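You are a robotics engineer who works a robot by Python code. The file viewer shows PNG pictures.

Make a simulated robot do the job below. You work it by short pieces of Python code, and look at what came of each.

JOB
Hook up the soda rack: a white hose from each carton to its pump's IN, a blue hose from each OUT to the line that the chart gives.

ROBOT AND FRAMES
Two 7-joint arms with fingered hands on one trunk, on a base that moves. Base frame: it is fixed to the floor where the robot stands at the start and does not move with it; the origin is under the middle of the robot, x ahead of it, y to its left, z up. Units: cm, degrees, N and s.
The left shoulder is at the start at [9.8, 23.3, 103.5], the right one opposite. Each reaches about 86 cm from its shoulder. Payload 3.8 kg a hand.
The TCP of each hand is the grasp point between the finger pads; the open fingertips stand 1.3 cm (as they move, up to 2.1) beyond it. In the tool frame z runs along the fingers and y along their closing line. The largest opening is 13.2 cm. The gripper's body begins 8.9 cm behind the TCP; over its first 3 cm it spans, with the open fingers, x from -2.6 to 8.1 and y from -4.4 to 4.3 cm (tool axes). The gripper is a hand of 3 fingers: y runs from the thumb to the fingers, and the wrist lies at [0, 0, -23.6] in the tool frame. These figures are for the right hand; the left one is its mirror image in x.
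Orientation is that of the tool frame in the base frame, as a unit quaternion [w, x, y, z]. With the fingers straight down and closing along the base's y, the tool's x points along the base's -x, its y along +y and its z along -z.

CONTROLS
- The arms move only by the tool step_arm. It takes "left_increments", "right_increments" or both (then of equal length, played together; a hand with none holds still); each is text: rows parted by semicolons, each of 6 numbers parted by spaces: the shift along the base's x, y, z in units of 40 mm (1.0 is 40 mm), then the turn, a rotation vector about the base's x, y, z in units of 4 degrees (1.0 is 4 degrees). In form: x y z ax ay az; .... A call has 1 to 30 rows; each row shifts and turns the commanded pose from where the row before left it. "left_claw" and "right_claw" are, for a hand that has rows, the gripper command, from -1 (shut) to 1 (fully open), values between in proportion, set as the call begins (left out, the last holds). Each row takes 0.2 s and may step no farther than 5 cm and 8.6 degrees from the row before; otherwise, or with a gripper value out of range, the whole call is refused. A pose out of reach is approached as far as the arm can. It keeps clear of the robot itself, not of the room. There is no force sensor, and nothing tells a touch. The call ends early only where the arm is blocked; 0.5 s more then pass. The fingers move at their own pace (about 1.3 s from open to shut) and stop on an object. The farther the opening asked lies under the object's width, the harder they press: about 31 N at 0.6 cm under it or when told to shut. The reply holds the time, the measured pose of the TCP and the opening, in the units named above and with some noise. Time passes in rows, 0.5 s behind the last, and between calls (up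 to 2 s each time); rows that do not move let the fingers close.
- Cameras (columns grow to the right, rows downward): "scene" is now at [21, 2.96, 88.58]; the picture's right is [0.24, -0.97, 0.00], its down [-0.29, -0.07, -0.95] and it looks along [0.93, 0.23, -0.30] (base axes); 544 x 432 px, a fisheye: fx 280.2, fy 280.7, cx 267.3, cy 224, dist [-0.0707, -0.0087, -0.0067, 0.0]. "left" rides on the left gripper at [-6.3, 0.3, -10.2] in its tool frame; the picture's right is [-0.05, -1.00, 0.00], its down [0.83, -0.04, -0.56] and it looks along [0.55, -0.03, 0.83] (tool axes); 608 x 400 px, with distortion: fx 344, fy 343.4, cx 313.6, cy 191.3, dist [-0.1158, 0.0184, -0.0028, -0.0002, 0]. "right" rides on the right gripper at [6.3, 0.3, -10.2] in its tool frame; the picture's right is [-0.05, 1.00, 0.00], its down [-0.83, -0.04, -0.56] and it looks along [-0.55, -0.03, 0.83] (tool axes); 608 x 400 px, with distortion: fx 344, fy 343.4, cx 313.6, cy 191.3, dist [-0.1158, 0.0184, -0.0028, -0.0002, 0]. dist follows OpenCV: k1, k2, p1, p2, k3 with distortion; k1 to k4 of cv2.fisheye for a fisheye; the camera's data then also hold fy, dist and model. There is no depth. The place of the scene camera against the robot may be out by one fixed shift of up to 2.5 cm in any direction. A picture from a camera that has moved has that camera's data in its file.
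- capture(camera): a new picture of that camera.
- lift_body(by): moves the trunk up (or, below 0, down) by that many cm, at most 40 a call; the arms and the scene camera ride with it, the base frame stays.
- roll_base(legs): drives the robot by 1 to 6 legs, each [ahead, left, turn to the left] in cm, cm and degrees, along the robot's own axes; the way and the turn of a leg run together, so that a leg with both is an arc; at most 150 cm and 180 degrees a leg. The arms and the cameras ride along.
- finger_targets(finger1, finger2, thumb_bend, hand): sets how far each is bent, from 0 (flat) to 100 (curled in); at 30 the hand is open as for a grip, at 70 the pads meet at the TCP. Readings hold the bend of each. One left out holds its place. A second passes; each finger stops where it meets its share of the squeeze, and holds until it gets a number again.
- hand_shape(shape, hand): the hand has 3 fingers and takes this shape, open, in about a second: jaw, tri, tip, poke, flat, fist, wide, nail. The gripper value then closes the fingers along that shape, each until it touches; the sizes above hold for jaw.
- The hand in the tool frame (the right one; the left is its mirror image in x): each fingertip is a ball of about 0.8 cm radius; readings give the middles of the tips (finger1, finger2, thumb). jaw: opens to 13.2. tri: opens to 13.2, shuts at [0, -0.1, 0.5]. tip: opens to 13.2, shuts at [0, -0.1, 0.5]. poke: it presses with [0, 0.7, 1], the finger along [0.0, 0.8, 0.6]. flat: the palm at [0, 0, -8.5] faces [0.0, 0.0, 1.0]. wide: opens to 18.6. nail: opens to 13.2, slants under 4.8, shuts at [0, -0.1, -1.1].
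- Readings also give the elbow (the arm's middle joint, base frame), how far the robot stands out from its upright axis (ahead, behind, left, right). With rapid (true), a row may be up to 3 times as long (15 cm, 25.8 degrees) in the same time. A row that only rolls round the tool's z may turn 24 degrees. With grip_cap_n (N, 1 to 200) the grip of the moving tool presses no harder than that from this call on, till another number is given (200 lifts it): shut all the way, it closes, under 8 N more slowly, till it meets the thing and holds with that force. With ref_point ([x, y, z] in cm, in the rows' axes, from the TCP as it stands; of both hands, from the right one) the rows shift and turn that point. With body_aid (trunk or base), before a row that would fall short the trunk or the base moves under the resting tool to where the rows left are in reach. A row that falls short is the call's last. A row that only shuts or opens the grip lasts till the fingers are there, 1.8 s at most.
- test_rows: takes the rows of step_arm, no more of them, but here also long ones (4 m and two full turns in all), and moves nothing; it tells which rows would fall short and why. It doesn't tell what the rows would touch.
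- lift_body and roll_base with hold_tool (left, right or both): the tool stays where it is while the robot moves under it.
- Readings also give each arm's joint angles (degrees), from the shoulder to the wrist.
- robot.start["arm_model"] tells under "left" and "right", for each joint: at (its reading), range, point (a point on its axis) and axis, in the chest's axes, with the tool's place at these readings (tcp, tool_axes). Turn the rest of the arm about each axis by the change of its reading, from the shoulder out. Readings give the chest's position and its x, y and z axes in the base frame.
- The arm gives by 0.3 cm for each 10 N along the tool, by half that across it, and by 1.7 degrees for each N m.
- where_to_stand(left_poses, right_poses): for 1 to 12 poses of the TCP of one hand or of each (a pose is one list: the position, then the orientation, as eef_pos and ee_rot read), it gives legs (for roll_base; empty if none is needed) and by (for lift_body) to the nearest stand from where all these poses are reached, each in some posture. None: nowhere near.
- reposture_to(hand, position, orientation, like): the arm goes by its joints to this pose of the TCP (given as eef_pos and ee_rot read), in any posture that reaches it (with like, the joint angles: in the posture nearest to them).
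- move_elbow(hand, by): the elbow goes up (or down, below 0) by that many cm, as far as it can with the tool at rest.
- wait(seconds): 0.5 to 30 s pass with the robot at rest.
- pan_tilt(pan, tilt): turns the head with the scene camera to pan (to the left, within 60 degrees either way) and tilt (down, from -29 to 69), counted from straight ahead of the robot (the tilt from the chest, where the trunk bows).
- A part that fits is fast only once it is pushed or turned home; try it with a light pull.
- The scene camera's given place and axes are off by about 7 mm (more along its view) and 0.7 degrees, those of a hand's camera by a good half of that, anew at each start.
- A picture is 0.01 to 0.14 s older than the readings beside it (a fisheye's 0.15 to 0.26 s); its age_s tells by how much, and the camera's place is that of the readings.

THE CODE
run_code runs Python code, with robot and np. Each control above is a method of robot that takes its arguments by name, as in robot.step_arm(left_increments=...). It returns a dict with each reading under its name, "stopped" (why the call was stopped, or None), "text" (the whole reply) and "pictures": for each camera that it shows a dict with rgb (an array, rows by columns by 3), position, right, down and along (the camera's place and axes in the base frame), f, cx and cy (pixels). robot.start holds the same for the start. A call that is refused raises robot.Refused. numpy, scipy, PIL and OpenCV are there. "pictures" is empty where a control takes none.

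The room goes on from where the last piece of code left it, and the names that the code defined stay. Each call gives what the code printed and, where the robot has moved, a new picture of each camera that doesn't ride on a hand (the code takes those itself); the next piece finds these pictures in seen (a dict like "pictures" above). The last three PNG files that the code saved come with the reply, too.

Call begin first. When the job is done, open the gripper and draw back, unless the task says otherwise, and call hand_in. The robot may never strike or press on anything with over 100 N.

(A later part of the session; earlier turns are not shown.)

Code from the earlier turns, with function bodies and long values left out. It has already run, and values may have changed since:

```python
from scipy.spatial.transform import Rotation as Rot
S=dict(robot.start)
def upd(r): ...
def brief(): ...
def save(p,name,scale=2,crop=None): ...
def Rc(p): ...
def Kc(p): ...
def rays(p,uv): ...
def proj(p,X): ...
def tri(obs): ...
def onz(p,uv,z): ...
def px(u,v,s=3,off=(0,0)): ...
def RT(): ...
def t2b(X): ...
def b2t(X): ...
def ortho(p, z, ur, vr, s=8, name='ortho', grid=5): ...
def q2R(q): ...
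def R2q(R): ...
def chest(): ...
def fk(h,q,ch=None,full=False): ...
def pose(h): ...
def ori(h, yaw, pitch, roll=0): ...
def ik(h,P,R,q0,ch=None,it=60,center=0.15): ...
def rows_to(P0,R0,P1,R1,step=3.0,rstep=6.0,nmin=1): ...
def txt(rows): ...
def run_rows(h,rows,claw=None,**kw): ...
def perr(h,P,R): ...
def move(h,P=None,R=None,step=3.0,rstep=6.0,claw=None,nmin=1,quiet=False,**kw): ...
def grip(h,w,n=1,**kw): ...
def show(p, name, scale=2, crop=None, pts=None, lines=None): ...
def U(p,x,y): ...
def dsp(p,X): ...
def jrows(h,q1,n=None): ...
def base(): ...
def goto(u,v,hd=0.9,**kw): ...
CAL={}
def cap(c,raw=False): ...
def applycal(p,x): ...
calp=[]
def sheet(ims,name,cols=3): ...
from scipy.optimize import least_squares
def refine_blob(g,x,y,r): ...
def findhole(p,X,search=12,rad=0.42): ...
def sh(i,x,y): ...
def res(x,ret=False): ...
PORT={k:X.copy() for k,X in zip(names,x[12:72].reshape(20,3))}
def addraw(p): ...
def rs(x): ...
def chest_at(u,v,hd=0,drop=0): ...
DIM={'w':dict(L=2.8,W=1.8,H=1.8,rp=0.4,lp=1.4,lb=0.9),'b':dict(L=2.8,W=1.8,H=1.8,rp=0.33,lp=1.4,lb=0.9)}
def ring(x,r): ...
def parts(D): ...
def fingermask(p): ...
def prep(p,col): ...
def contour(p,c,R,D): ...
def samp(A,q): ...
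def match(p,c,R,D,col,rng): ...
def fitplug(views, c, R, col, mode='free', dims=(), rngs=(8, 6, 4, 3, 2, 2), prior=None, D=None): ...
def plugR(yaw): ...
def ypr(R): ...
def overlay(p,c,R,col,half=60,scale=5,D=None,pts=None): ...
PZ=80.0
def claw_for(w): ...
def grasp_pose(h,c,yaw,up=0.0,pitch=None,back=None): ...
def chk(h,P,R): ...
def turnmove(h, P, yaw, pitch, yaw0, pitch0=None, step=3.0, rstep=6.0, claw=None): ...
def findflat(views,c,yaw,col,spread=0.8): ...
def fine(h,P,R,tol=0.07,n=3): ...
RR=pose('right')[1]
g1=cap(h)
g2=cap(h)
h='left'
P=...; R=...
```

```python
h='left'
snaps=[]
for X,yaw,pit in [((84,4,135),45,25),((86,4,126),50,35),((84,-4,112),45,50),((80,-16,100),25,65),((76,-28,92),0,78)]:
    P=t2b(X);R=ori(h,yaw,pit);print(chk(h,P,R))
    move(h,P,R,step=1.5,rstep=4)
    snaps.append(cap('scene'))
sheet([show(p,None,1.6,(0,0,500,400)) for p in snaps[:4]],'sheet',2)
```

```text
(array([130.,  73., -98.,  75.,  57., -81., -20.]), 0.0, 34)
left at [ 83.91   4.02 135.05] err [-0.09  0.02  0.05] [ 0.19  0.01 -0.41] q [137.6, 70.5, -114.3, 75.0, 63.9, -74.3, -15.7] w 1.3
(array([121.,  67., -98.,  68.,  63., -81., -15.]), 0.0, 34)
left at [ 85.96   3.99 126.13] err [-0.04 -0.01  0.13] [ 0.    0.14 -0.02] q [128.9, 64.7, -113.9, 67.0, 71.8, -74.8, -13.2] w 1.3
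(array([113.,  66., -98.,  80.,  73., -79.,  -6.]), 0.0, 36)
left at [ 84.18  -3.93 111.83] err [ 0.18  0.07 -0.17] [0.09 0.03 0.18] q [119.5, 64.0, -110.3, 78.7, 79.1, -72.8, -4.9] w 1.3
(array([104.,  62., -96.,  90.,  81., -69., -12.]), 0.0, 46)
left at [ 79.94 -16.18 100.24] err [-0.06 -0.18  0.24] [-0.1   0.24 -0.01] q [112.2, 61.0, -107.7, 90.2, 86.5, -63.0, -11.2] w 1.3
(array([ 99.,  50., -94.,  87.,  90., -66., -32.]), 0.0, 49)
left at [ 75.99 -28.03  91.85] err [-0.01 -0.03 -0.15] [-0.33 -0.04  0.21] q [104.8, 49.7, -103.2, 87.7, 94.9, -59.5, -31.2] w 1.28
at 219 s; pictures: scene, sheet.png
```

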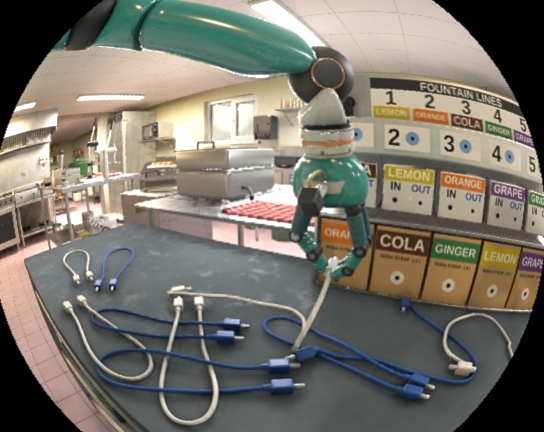

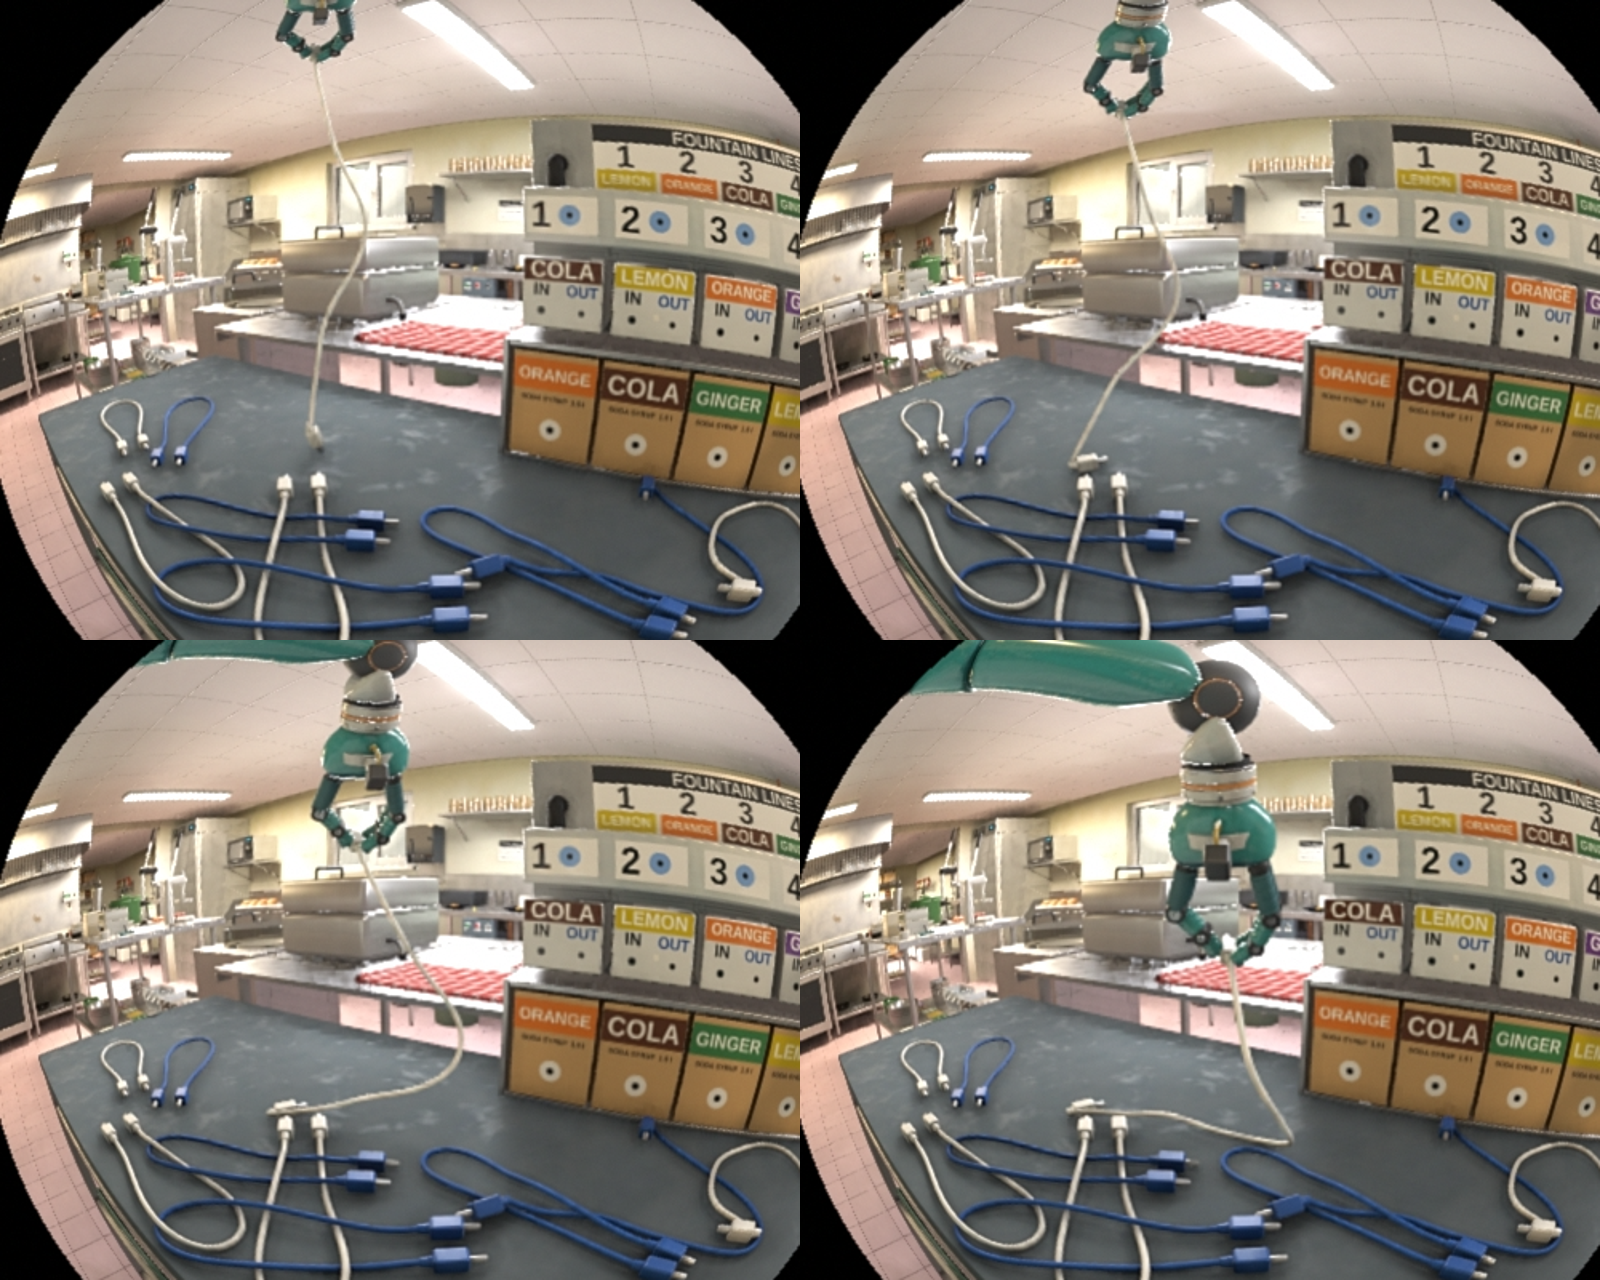

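```python
PL=t2b([74,-30,94]);RLh=ori('left',-35,78)
move('left',PL,RLh)
for yaw,pit in [(70,40),(80,45),(90,45)]:
    R=ori('right',yaw,pit);P=PL+t2b([1,-1,0])-10*plugR(yaw)[:,0]+[0,0,1.5]
    print(b2t(P),chk('right',P,R))
yaw,pit=75,42
R=ori('right',yaw,pit);P=PL+t2b([1,-1,0])-10*plugR(yaw)[:,0]+[0,0,1.5]
move('right',P+t2b([-3,-8,3]),R,claw=1);move('right',P,R)
upd(robot.wait(seconds=1))
w1=cap('right');w0=cap('left')
show(w1,'w1',2);show(w0,'w0',2)
```

```text
left at [ 73.9  -29.99  94.13] err [-0.1   0.01  0.13] [ 0.26  0.01 -0.14] q [103.8, 53.3, -98.2, 91.8, 98.9, -59.6, -67.6] w 1.28
[ 71.58 -40.4   95.5 ] (array([ 70.,  47., -60., 101.,  81., -42., -98.]), 0.0, 43)
[ 73.26 -40.85  95.5 ] (array([  71.,   42.,  -54.,   88.,   93.,  -56., -120.]), 0.0, 52)
[ 75.  -41.   95.5] (array([  72.,   35.,  -48.,   74.,  100.,  -67., -139.]), 0.0, 33)
right at [ 69.57 -48.91  98.5 ] err [ 0.16 -0.25  0.  ] [-0.2 -0.1  0.2] q [62.7, 58.1, -47.9, 105.7, 95.5, -53.1, -114.0] w 13.16
right at [ 72.34 -40.57  95.64] err [-0.07  0.09  0.14] [-0.17  0.   -0.02] q [68.3, 43.9, -54.4, 94.9, 87.3, -50.7, -109.8] w 13.16
at 226 s; pictures: scene, w1.png, w0.png
```

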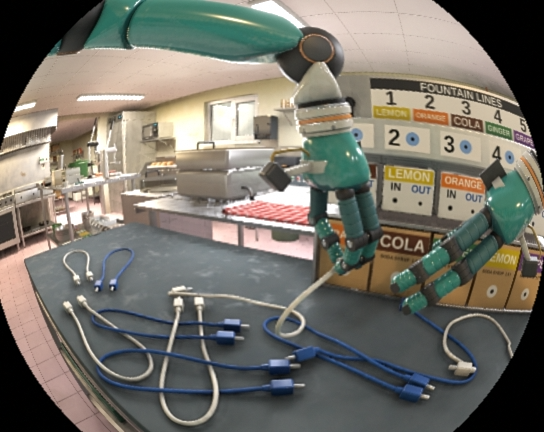

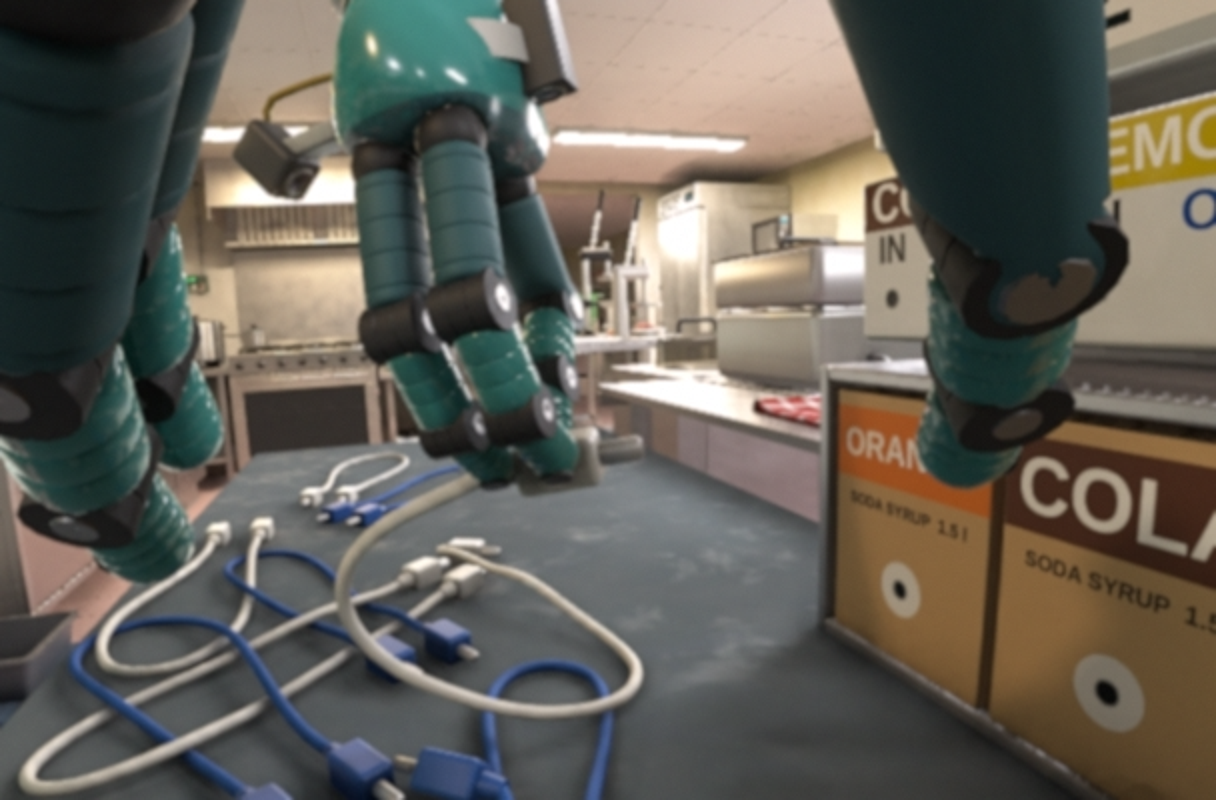

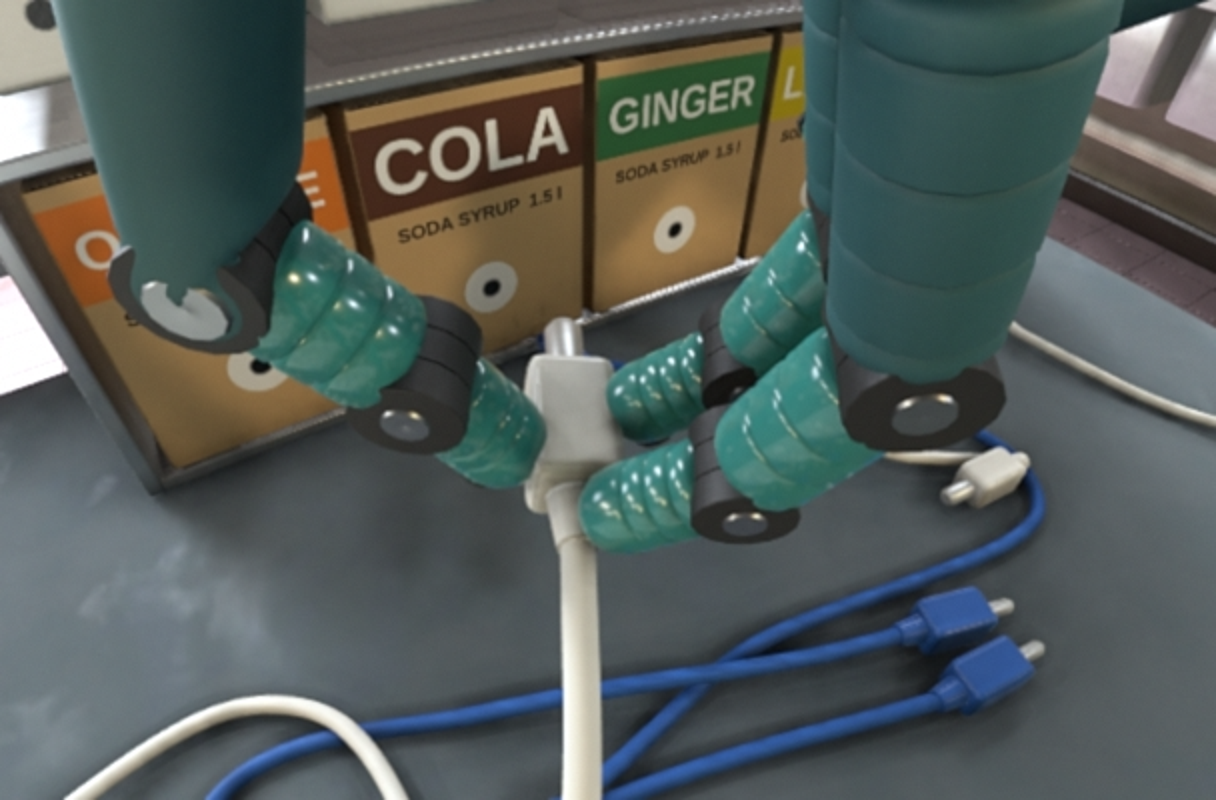

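```python
tip,e=tri([(w0,U(w0,562,327)),(w1,U(w1,637,447))]);print(b2t(tip),e)
Pt,Rt=w0['tool'];print('tip in tool',(tip-Pt)@Rt)
R0=plugR(-29)@Rot.from_rotvec([0,np.radians(-4),0]).as_matrix()
c,R,_,e=fitplug([w0,w1],tip-2.75*R0[:,0],R0,'w',rngs=(3,2,2),prior=np.array([.3,.3,.3,8,8,8]))
print(ypr(R),e,(c-Pt)@Rt,(c+2.775*R[:,0]-Pt)@Rt)
sheet([overlay(w0,c,R,'w',70,6),overlay(w1,c,R,'w',60,7)],'fit',2)
for nm,xy in [('boxcorner',(577,88)),('box2',(545,100))]:
    d=rays(w1,U(w1,*xy))[0]@Rt;o=(w1['position']-Pt)@Rt
    print(nm,[o+d*(y-o[1])/d[1] for y in(-2,0,2)])
```

```text
[ 77.11 -31.59  93.8 ] [1.2, 0.8]
tip in tool [ 3.38 -0.51  1.06]
[-25.68 -12.56   7.69] 0.29453737668440244 [ 0.73 -0.16  1.02] [ 3.47 -0.6   0.99]
boxcorner [array([ 2.41, -2.  , -1.7 ]), array([ 3.03,  0.  , -1.72]), array([ 3.64,  2.  , -1.74])]
box2 [array([ 2.06, -2.  , -1.66]), array([ 2.71,  0.  , -1.68]), array([ 3.36,  2.  , -1.7 ])]
at 226 s; pictures: fit.png
```

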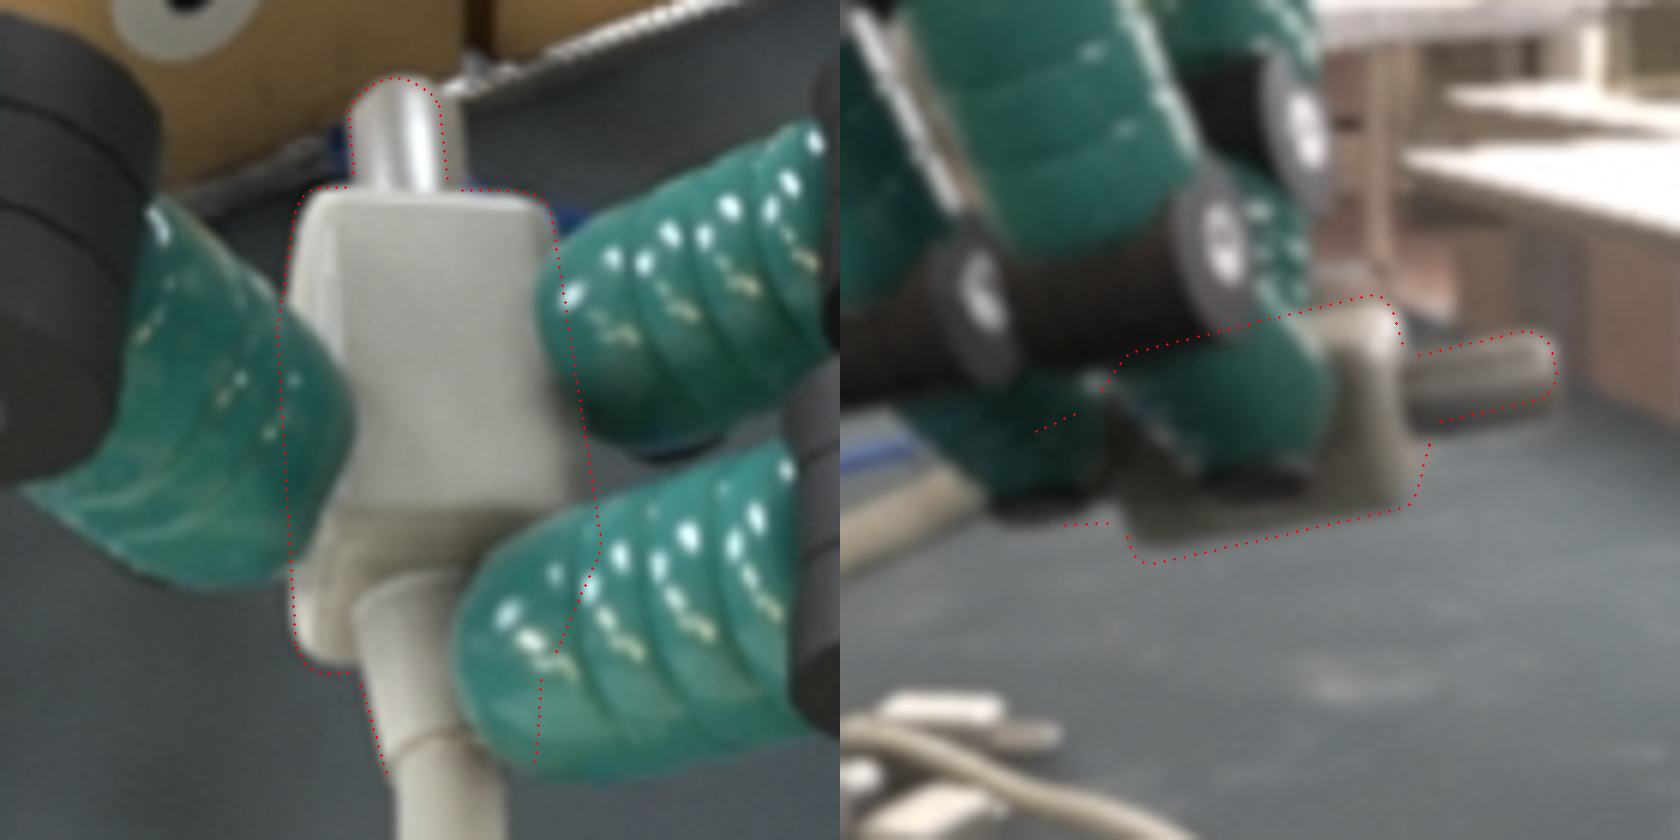

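```python
show(w1,None,2)
for nm,xy in [('boxcorner',(577,88)),('box2',(545,100)),('boxtop',(555,2)),('palm',(548,140))]:
    d=rays(w1,U(w1,*xy))[0]@Rt;o=(w1['position']-Pt)@Rt
    print(nm,[o+d*(y-o[1])/d[1] for y in(-2,-1,0,2)])
# step back for a wider side view of the whole hand
R=ori('right',58,30);P=PL-22*plugR(58)[:,0]+[0,0,12];print(chk('right',P,R))
move('right',P,R)
w2=cap('right')
L=[np.array([[x,0,z] for z in np.arange(-28,2,2)])@Rt.T+Pt for x in(0,3,4,5)]
show(w2,'w2',2.5,lines=L)
# rack frame depth
for i,xy in [(14,(734-608*0,0))]: pass
```

```text
boxcorner [array([  3.88,  -2.  , -10.93]), array([  4.12,  -1.  , -10.52]), array([  4.36,   0.  , -10.12]), array([ 4.85,  2.  , -9.32])]
box2 [array([  2.7 ,  -2.  , -10.93]), array([  2.99,  -1.  , -10.53]), array([  3.29,   0.  , -10.13]), array([ 3.88,  2.  , -9.32])]
boxtop [array([  3.88,  -2.  , -14.02]), array([  4.12,  -1.  , -13.48]), array([  4.36,   0.  , -12.94]), array([  4.85,   2.  , -11.86])]
palm [array([ 2.45, -2.  , -9.59]), array([ 2.76, -1.  , -9.25]), array([ 3.07,  0.  , -8.9 ]), array([ 3.68,  2.  , -8.22])]
(array([ 55.,  70., -41., 136.,  65., -43., -66.]), 0.0, 8)
right at [ 62.06 -48.57 105.98] err [-0.28  0.09 -0.02] [ 0.49  0.16 -0.25] q [54.4, 69.6, -39.8, 136.6, 64.0, -43.1, -64.9] w 13.16
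at 228 s; pictures: scene, w2.png
```

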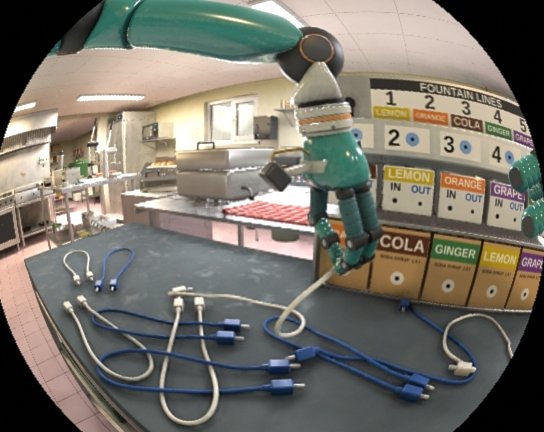

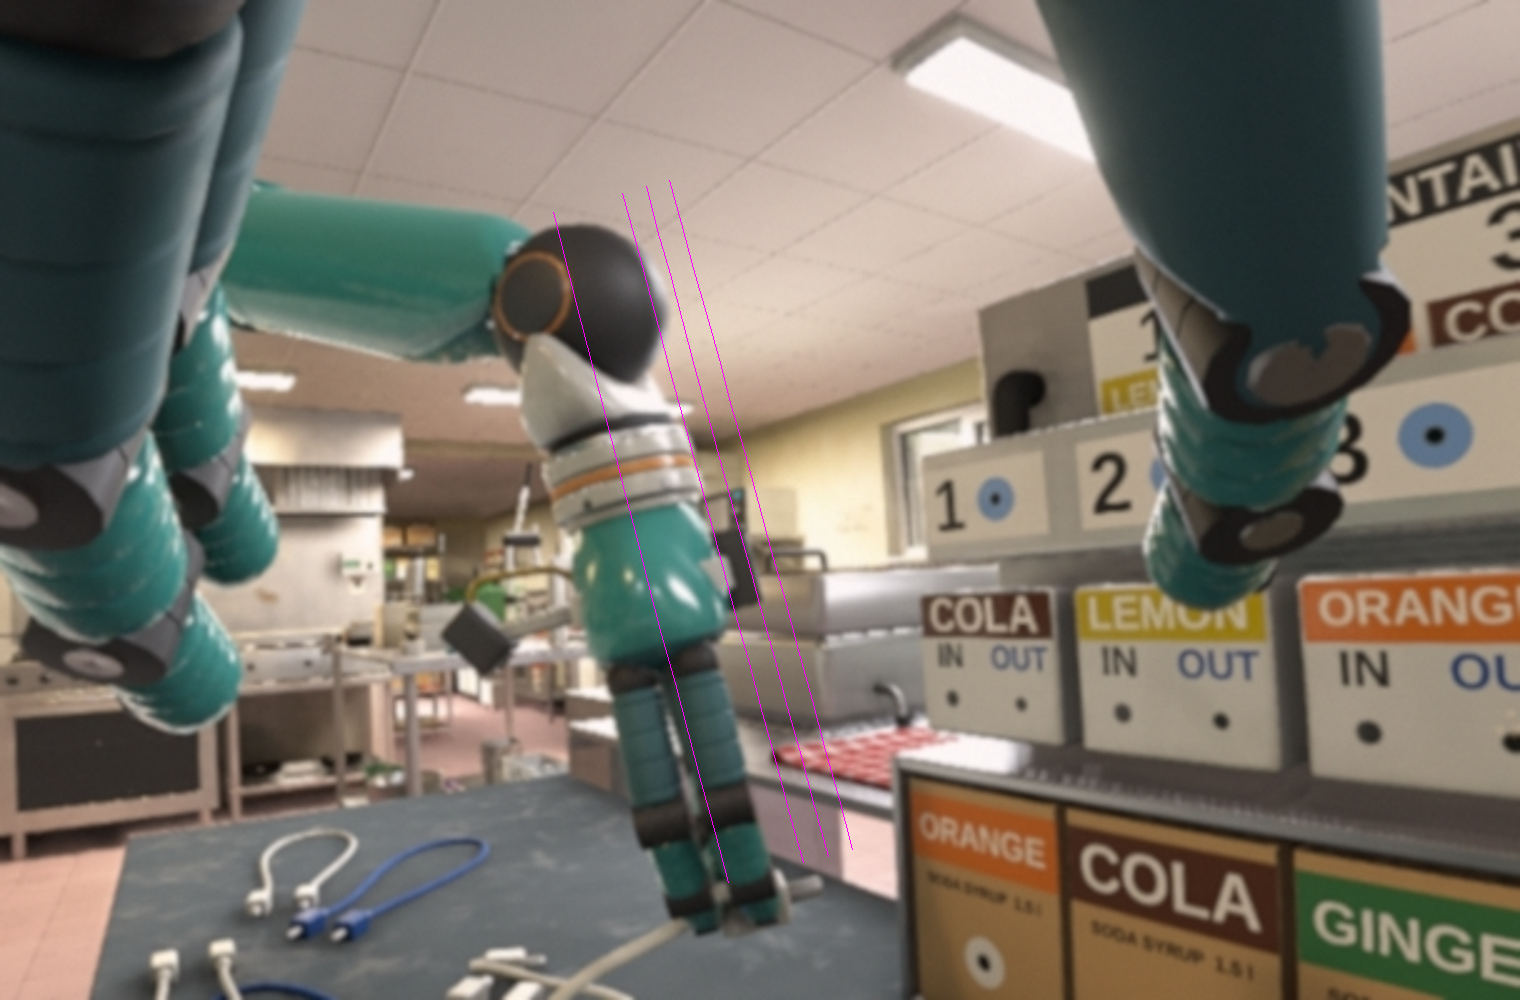

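```python
for p in calp: applycal(p,CAL[p['cam']])
ims=[]
for i in (4,8,14,7):
    p=calp[i];X=t2b([93,-19.5,95.5]);d=dsp(p,X)[0]
    ims.append(show(p,None,8,(d[0]-28,d[1]-25,d[0]+28,d[1]+25),pts=[X]))
sheet(ims,'sheet',4)
for i in (4,8,14,7): print(calp[i]['_view'])
```

```text
(8, (159, 90, 215, 140), True, 608, 400)
(8, (225, 102, 281, 152), True, 608, 400)
(8, (78, 117, 134, 167), True, 608, 400)
(8, (176, 199, 232, 249), True, 608, 400)
at 228 s; pictures: sheet.png
```

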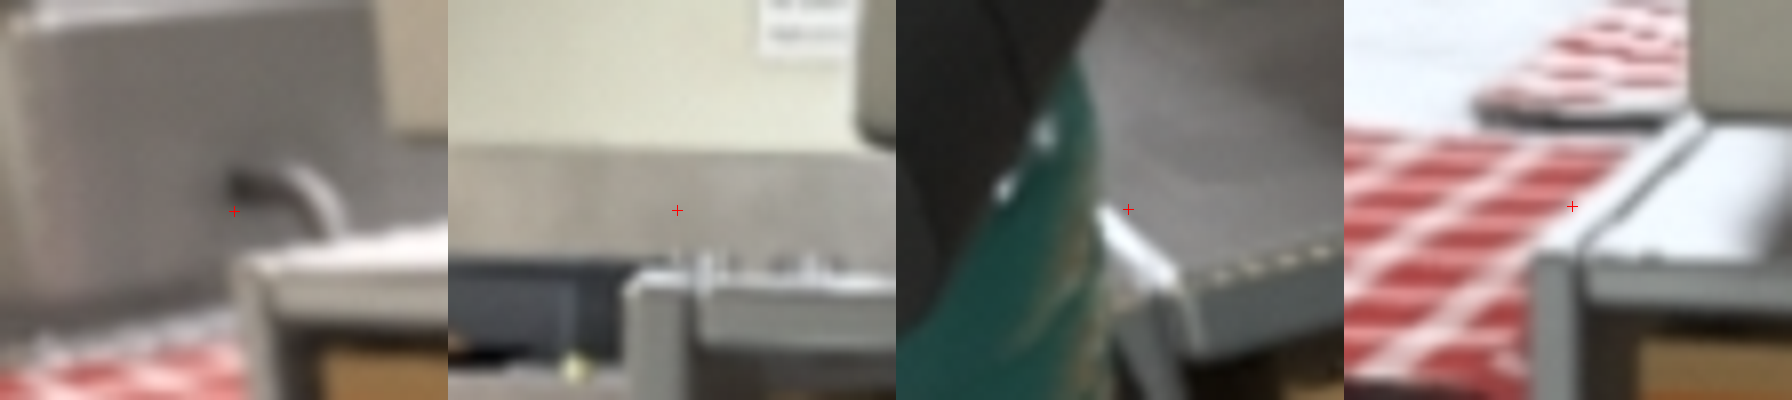

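```python
X,e=tri([(calp[i],U(calp[i],*xy)) for i,xy in[(4,(265,263)),(8,(245,280)),(14,(284,285)),(7,(239,257))]]);print(b2t(X),e)
move('right',t2b([62,-68,102]),ori('right',0,70))
h='left'
R=ori(h,-10,86);P=t2b([78,-33,80.95]);print(chk(h,P,R))
move(h,P+[0,0,3],R,step=2);move(h,P,R,step=0.6)
show(cap(h),'l0',1.5)
grip(h,claw_for(3.2))
move(h,P+[0,0,4],ori(h,-10,78),step=1)
v1=cap(h);show(v1,'l1',1.5)
```

```text
[ 93.15 -19.69  94.78] [0.9, 0.8, 1.5, 0.8]
right at [ 62.15 -68.09 102.04] err [ 0.15 -0.09  0.04] [0.04 0.28 0.32] q [67.2, 77.5, -42.4, 129.8, 79.7, -91.2, -23.7] w 13.16
(array([ 88.,  30., -91.,  59.,  93., -66., -53.]), 0.0, 49)
left at [ 78.05 -32.85  83.87] err [ 0.05  0.15 -0.08] [ 0.27  0.23 -0.13] q [96.5, 32.0, -102.2, 62.2, 103.7, -62.4, -53.2] w 1.28
left at [ 77.89 -33.16  80.94] err [-0.11 -0.16 -0.01] [-0.03 -0.37 -0.14] q [93.5, 30.2, -102.2, 60.0, 102.1, -60.1, -53.6] w 1.28
left at [ 78.1  -32.98  85.  ] err [0.1  0.02 0.05] [-0.1   0.14  0.13] q [99.5, 37.6, -105.1, 75.0, 95.5, -53.6, -42.2] w 3.45
at 237 s; pictures: scene, l0.png, l1.png
```

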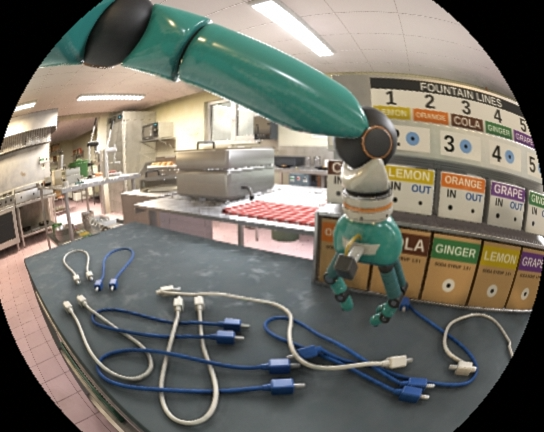

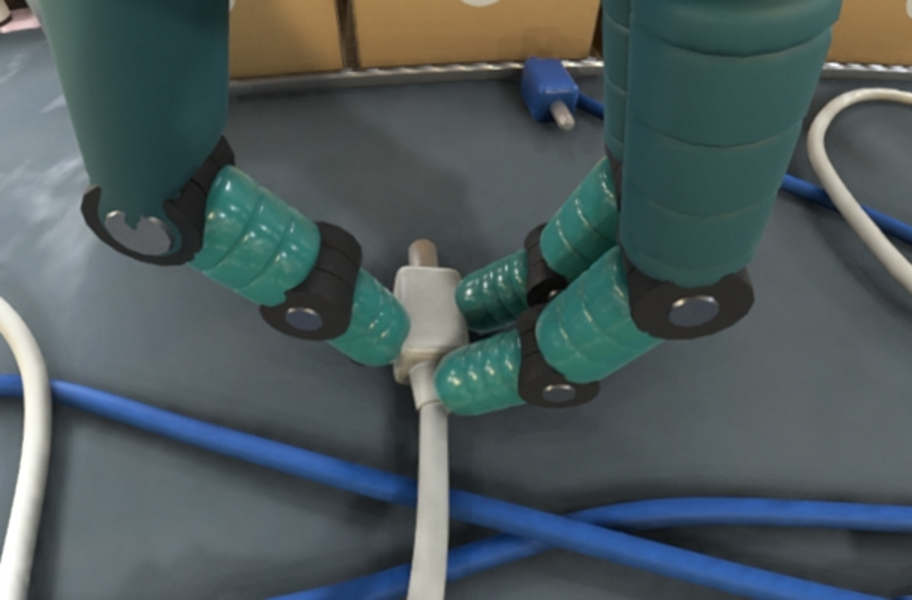

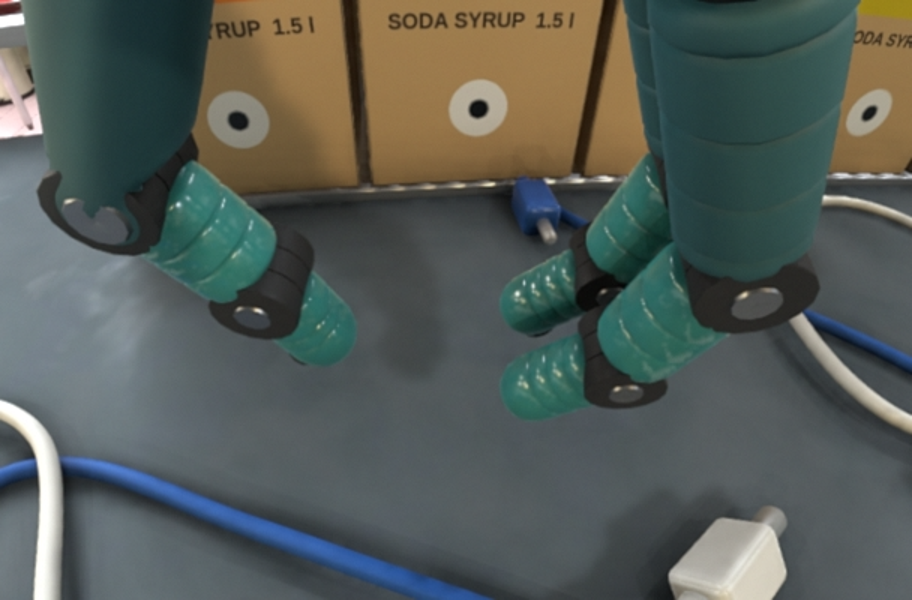

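```python
def pnp(p,keys=None,search=7,prior=(0.3,0.3,0.3,0.5,0.5,0.5),verbose=False):
    ob=[]
    for k in (keys or PORT):
        uv=findhole(p,PORT[k],search,0.42 if k[0] in 'CI' else 0.35)
        if uv is not None: ob.append((k,uv))
    if not ob: return None,[]
    q=dict(p);q['raw']=(np.array(p['position']),Rc(p))
    def f(x):
        applycal(q,x);return np.r_[np.concatenate([proj(q,PORT[k])[0]-uv for k,uv in ob])/0.15,x/np.array(prior)]
    s=least_squares(f,np.zeros(6),loss='soft_l1');applycal(q,s.x)
    return q,[k for k,_ in ob]
h='left'
move(h,t2b([78,-36,92]),ori(h,0,45),claw=1);grip(h,1)
cum=np.zeros(3);log=[]
for d in [(0,0,0),(0,0,0),(0.1,0,0),(0,0.1,0),(0,0,0.1),(0.5,0,0),(0,0.5,0),(0,0,-0.5),(-0.2,-0.2,0.2),(2,0,0),(0,0,0)]:
    d=np.array(d,float);cum+=d
    r=run_rows(h,[np.r_[t2b(d)/4,0,0,0]])
    rd=b2t(pose(h)[0])
    p=cap(h);q,ks=pnp(p)
    Pt,Rt=p['tool'];dR=Rc(q)@Rc(p).T
    true=q['position']+dR@(Pt-p['position'])
    print(cum,'step rd',rd-cum,'cap rd',b2t(Pt)-cum,'true',b2t(true)-cum,len(ks),np.degrees(Rot.from_matrix(dR).as_rotvec()))
```

```text
left at [ 77.92 -35.84  91.99] err [-0.08  0.16 -0.01] [-0.4  -0.09 -0.25] q [106.8, 40.8, -110.3, 104.4, 42.5, -59.1, 20.8] w 13.04
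[0. 0. 0.] step rd [ 77.97 -35.95  92.15] cap rd [ 77.97 -35.95  92.15] true [ 77.96 -35.97  92.15] 9 [-0.08  0.04  0.01]
[0. 0. 0.] step rd [ 77.97 -35.95  92.15] cap rd [ 77.97 -35.95  92.15] true [ 77.96 -35.97  92.14] 9 [-0.08  0.04  0.  ]
[0.1 0.  0. ] step rd [ 77.87 -35.95  92.15] cap rd [ 77.87 -35.95  92.15] true [ 77.86 -35.97  92.15] 9 [-0.08  0.05  0.01]
[0.1 0.1 0. ] step rd [ 78.04 -35.99  92.08] cap rd [ 78.04 -35.99  92.08] true [ 78.13 -36.    92.2 ] 9 [-0.03 -0.1  -0.02]
[0.1 0.1 0.1] step rd [ 78.04 -35.98  91.97] cap rd [ 78.04 -35.98  91.97] true [ 78.13 -35.99  92.09] 9 [-0.04 -0.08 -0.02]
[0.6 0.1 0.1] step rd [ 78.02 -35.88  91.99] cap rd [ 78.02 -35.88  91.99] true [ 78.12 -35.89  91.99] 9 [-0.04  0.02  0.01]
[0.6 0.6 0.1] step rd [ 78.1  -35.82  92.05] cap rd [ 78.1  -35.82  92.05] true [ 78.11 -35.88  92.15] 9 [ 0.    0.05 -0.03]
[ 0.6  0.6 -0.4] step rd [ 78.04 -35.93  92.  ] cap rd [ 78.04 -35.93  92.  ] true [ 78.15 -35.93  92.13] 9 [-0.02  0.04  0.  ]
[ 0.4  0.4 -0.2] step rd [ 77.93 -35.98  92.06] cap rd [ 77.93 -35.98  92.06] true [ 78.01 -35.94  92.09] 9 [-0.05  0.01  0.03]
[ 2.4  0.4 -0.2] step rd [ 78.02 -35.8   92.07] cap rd [ 78.02 -35.8   92.07] true [ 78.08 -35.82  92.03] 9 [-0.02  0.02  0.03]
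[ 2.4  0.4 -0.2] step rd [ 77.97 -35.82  92.1 ] cap rd [ 77.97 -35.82  92.1 ] true [ 78.02 -35.84  92.08] 9 [-0.03  0.03  0.01]
at 243 s; pictures: scene
```

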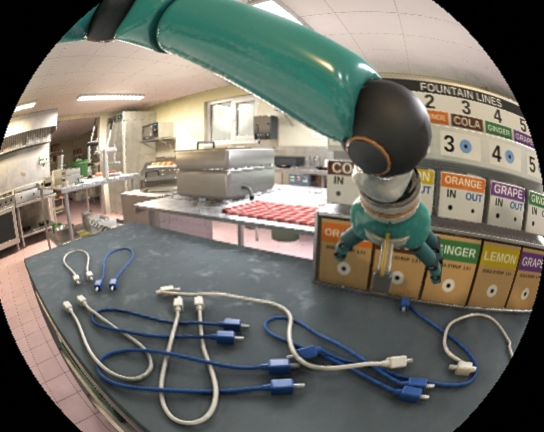

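```python
PITCH=75;BACK=0.55
DIM['w'].update(rp=0.37);DIM['b'].update(rp=0.31)
def click_plug(p,tipxy,bootxy,z=PZ):
    a=onz(p,U(p,*tipxy),z)[0];b=onz(p,U(p,*bootxy),z)[0];d=b2t(a-b);yaw=np.degrees(np.arctan2(d[1],d[0]))
    c=a-2.75*plugR(yaw)[:,0];print('click',b2t(c),round(yaw,1),'len',round(np.linalg.norm(d),2));return c,yaw
show(v1,None,1.5)
c=onz(v1,U(v1,728,565),80.5)[0];c[2]=PZ;print(b2t(c))
yaw=-48
P,R=grasp_pose(h,c,yaw,6)
move(h,P,R,claw=claw_for(7));grip(h,claw_for(7))
v1=cap(h)
P,R=grasp_pose(h,c,yaw,3)
move(h,P,R)
v2=cap(h)
c,Rp=findflat([v1,v2],c,yaw,'w')
sheet([overlay(p,c,Rp,'w',80,5) for p in(v1,v2)],'fit',2)
```

```text
[ 73.21 -40.02  80.  ]
left at [ 72.71 -39.69  86.53] err [-0.05 -0.17 -0.21] [ 0.03 -0.46  0.05] q [106.1, 37.2, -111.1, 87.2, 100.1, -42.1, -70.3] w 7.22
left at [ 72.91 -39.38  83.8 ] err [0.15 0.14 0.06] [-0.03  0.27  0.14] q [103.9, 35.4, -112.3, 84.6, 100.2, -40.5, -71.4] w 7.22
plug [ 73.46 -40.46  79.67] [-61.34   2.85 -47.52] score 0.57 res 0.51
at 247 s; pictures: scene, fit.png
```

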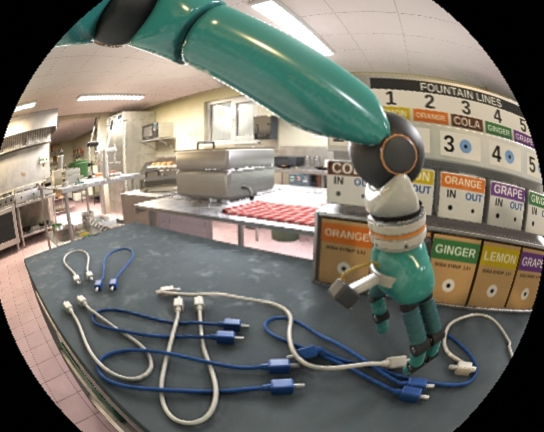

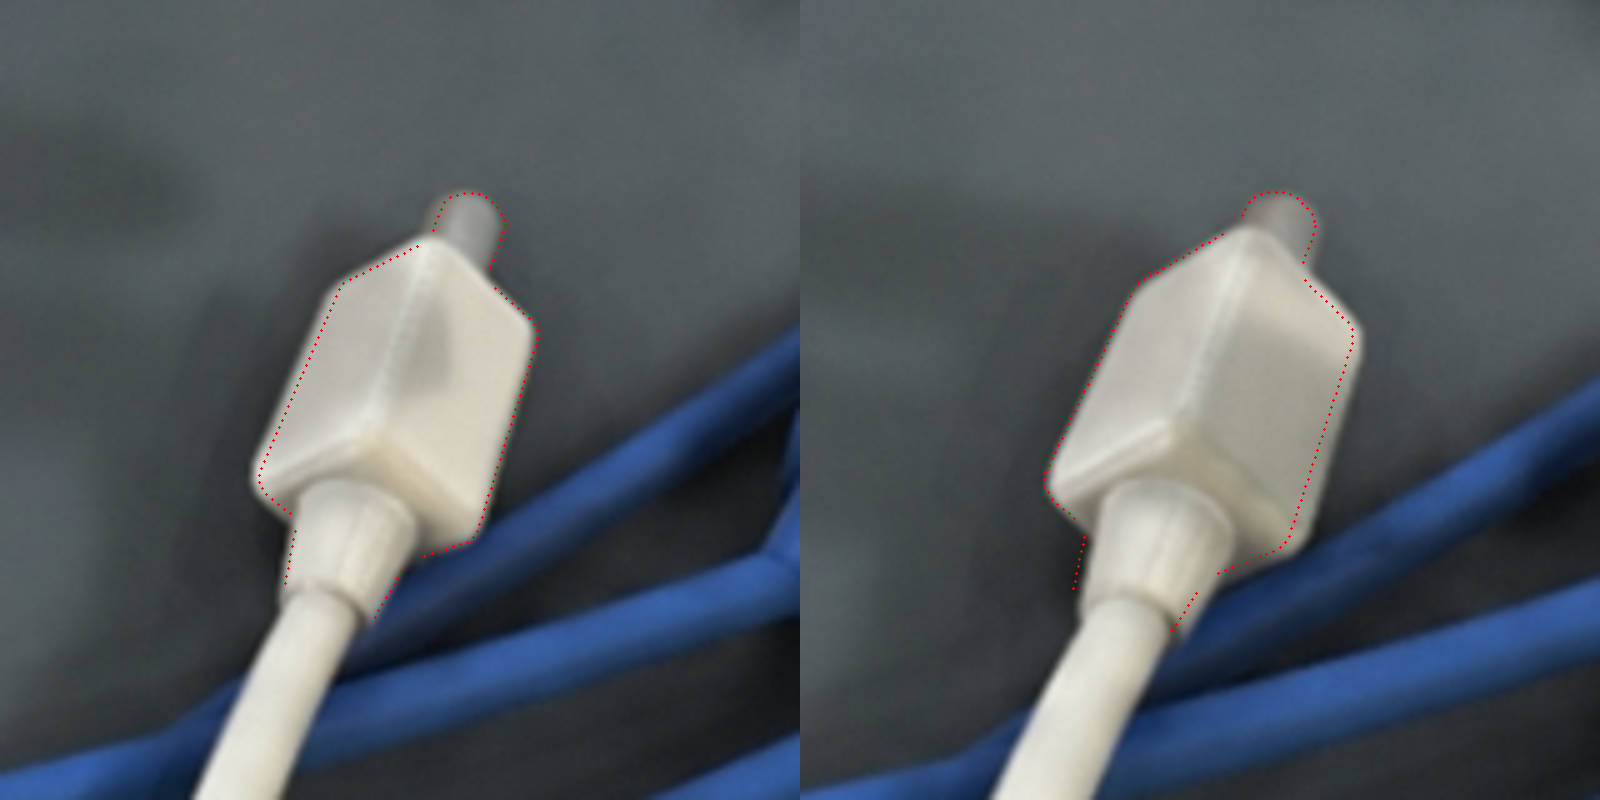

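```python
P,R=grasp_pose(h,c,-25,4,pitch=70)
move(h,P,R)
v3=cap(h)
c2,R2,D2,e=fitplug([v1,v2,v3],c+[0,0,0.4],Rp,'w',rngs=(8,6,4,3,2,2))
print(b2t(c2),ypr(R2),e)
c3,R3,D3,e=fitplug([v1,v2,v3],c2,R2,'w',rngs=(2,2),dims=('L','W','H','rp','lp'));print(b2t(c3),ypr(R3),D3,e)
sheet([overlay(p,c2,R2,'w',60,5) for p in(v1,v2,v3)],'fit',3)
```

```text
left at [ 72.77 -40.26  84.42] err [-0.04 -0.09  0.02] [ 0.02 -0.08 -0.15] q [109.7, 32.3, -119.7, 91.4, 84.2, -35.1, -27.6] w 7.22
[ 73.22 -40.17  80.24] [-60.36   6.42 -45.9 ] 0.201688595014872
[ 73.23 -40.18  80.23] [-60.14   6.87 -46.53] {'L': np.float64(2.74694908653858), 'W': np.float64(1.6762842351519267), 'H': np.float64(1.694785464704117), 'rp': np.float64(0.3670343381412117), 'lp': np.float64(1.4317162379807609), 'lb': 0.9} 0.20205511005659904
at 248 s; pictures: scene, fit.png
```

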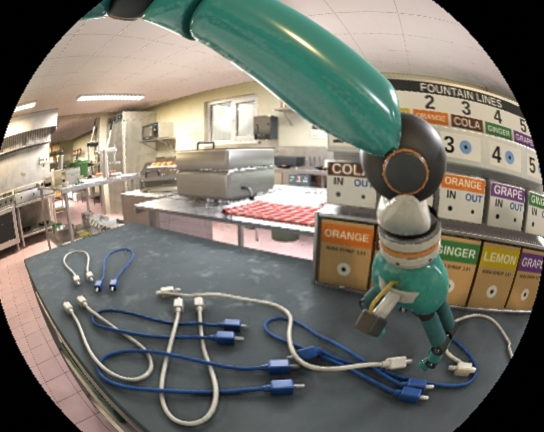

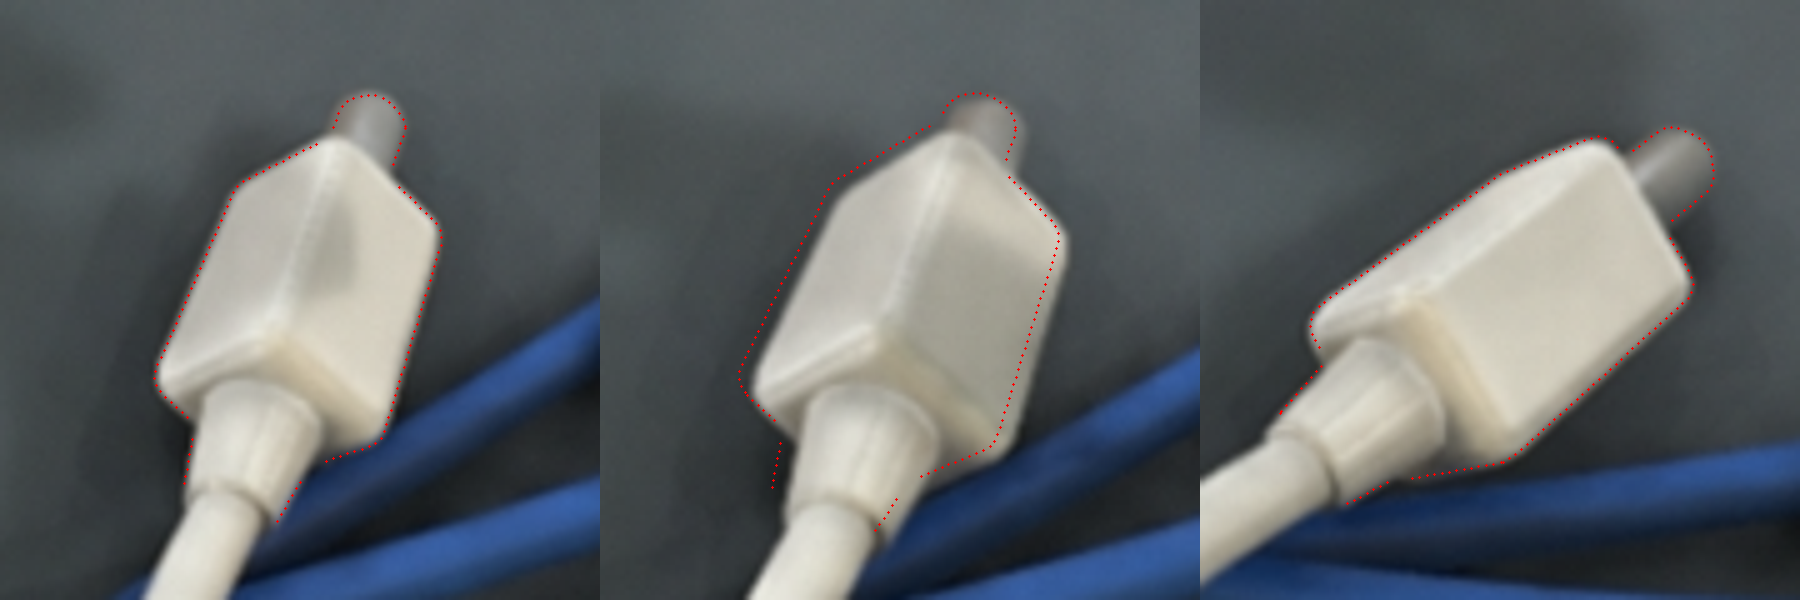

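```python
for k in 'wb': DIM[k].update(L=2.75,W=1.69,H=1.69,lp=1.42)
c=c2.copy();yaw=-60.3
# roll so that the finger side (right) is higher, clear of the blue hose
R=ori(h,yaw,81,-12);G=c-0.45*R2[:,0]+[0,0,0.25];P=G-0.48*R[:,2]
print('tips z',[(P+R@np.array(t))[2].round(2) for t in [(-1.2,2.4,.5),(1.2,2.4,.5),(0,-2.5,.4)]],chk(h,P,R))
move(h,P+[0,0,3],R,claw=claw_for(3.3));grip(h,claw_for(3.3))
move(h,P,R,step=0.7)
v4=cap(h)
grip(h,-1,grip_cap_n=10);grip(h,-1,n=3)
v5=cap(h);print(S[h+'_fingertips'],S[h+'_gripper_width'])
sheet([show(p,None,4,(190,110,390,310)) for p in(v4,v5)],'fit',2)
```

```text
tips z [np.float64(80.84), np.float64(81.21), np.float64(80.1)] (array([  86.,   30.,  -87.,   61.,  106.,  -65., -106.]), 0.0, 50)
left at [ 73.09 -39.56  83.99] err [ 0.04  0.11 -0.02] [-0.39 -0.13  0.12] q [94.7, 31.6, -99.5, 64.2, 118.7, -60.2, -107.7] w 3.44
left at [ 73.   -39.73  81.1 ] err [-0.05 -0.06  0.09] [ 0.27 -0.01  0.14] q [92.0, 29.2, -99.6, 61.2, 116.8, -59.0, -108.3] w 3.44
[[-1.13, 1.63, 0.55], [1.21, 1.74, 0.46], [-0.06, -1.35, 0.36]] 1.34
at 254 s; pictures: scene, fit.png
```

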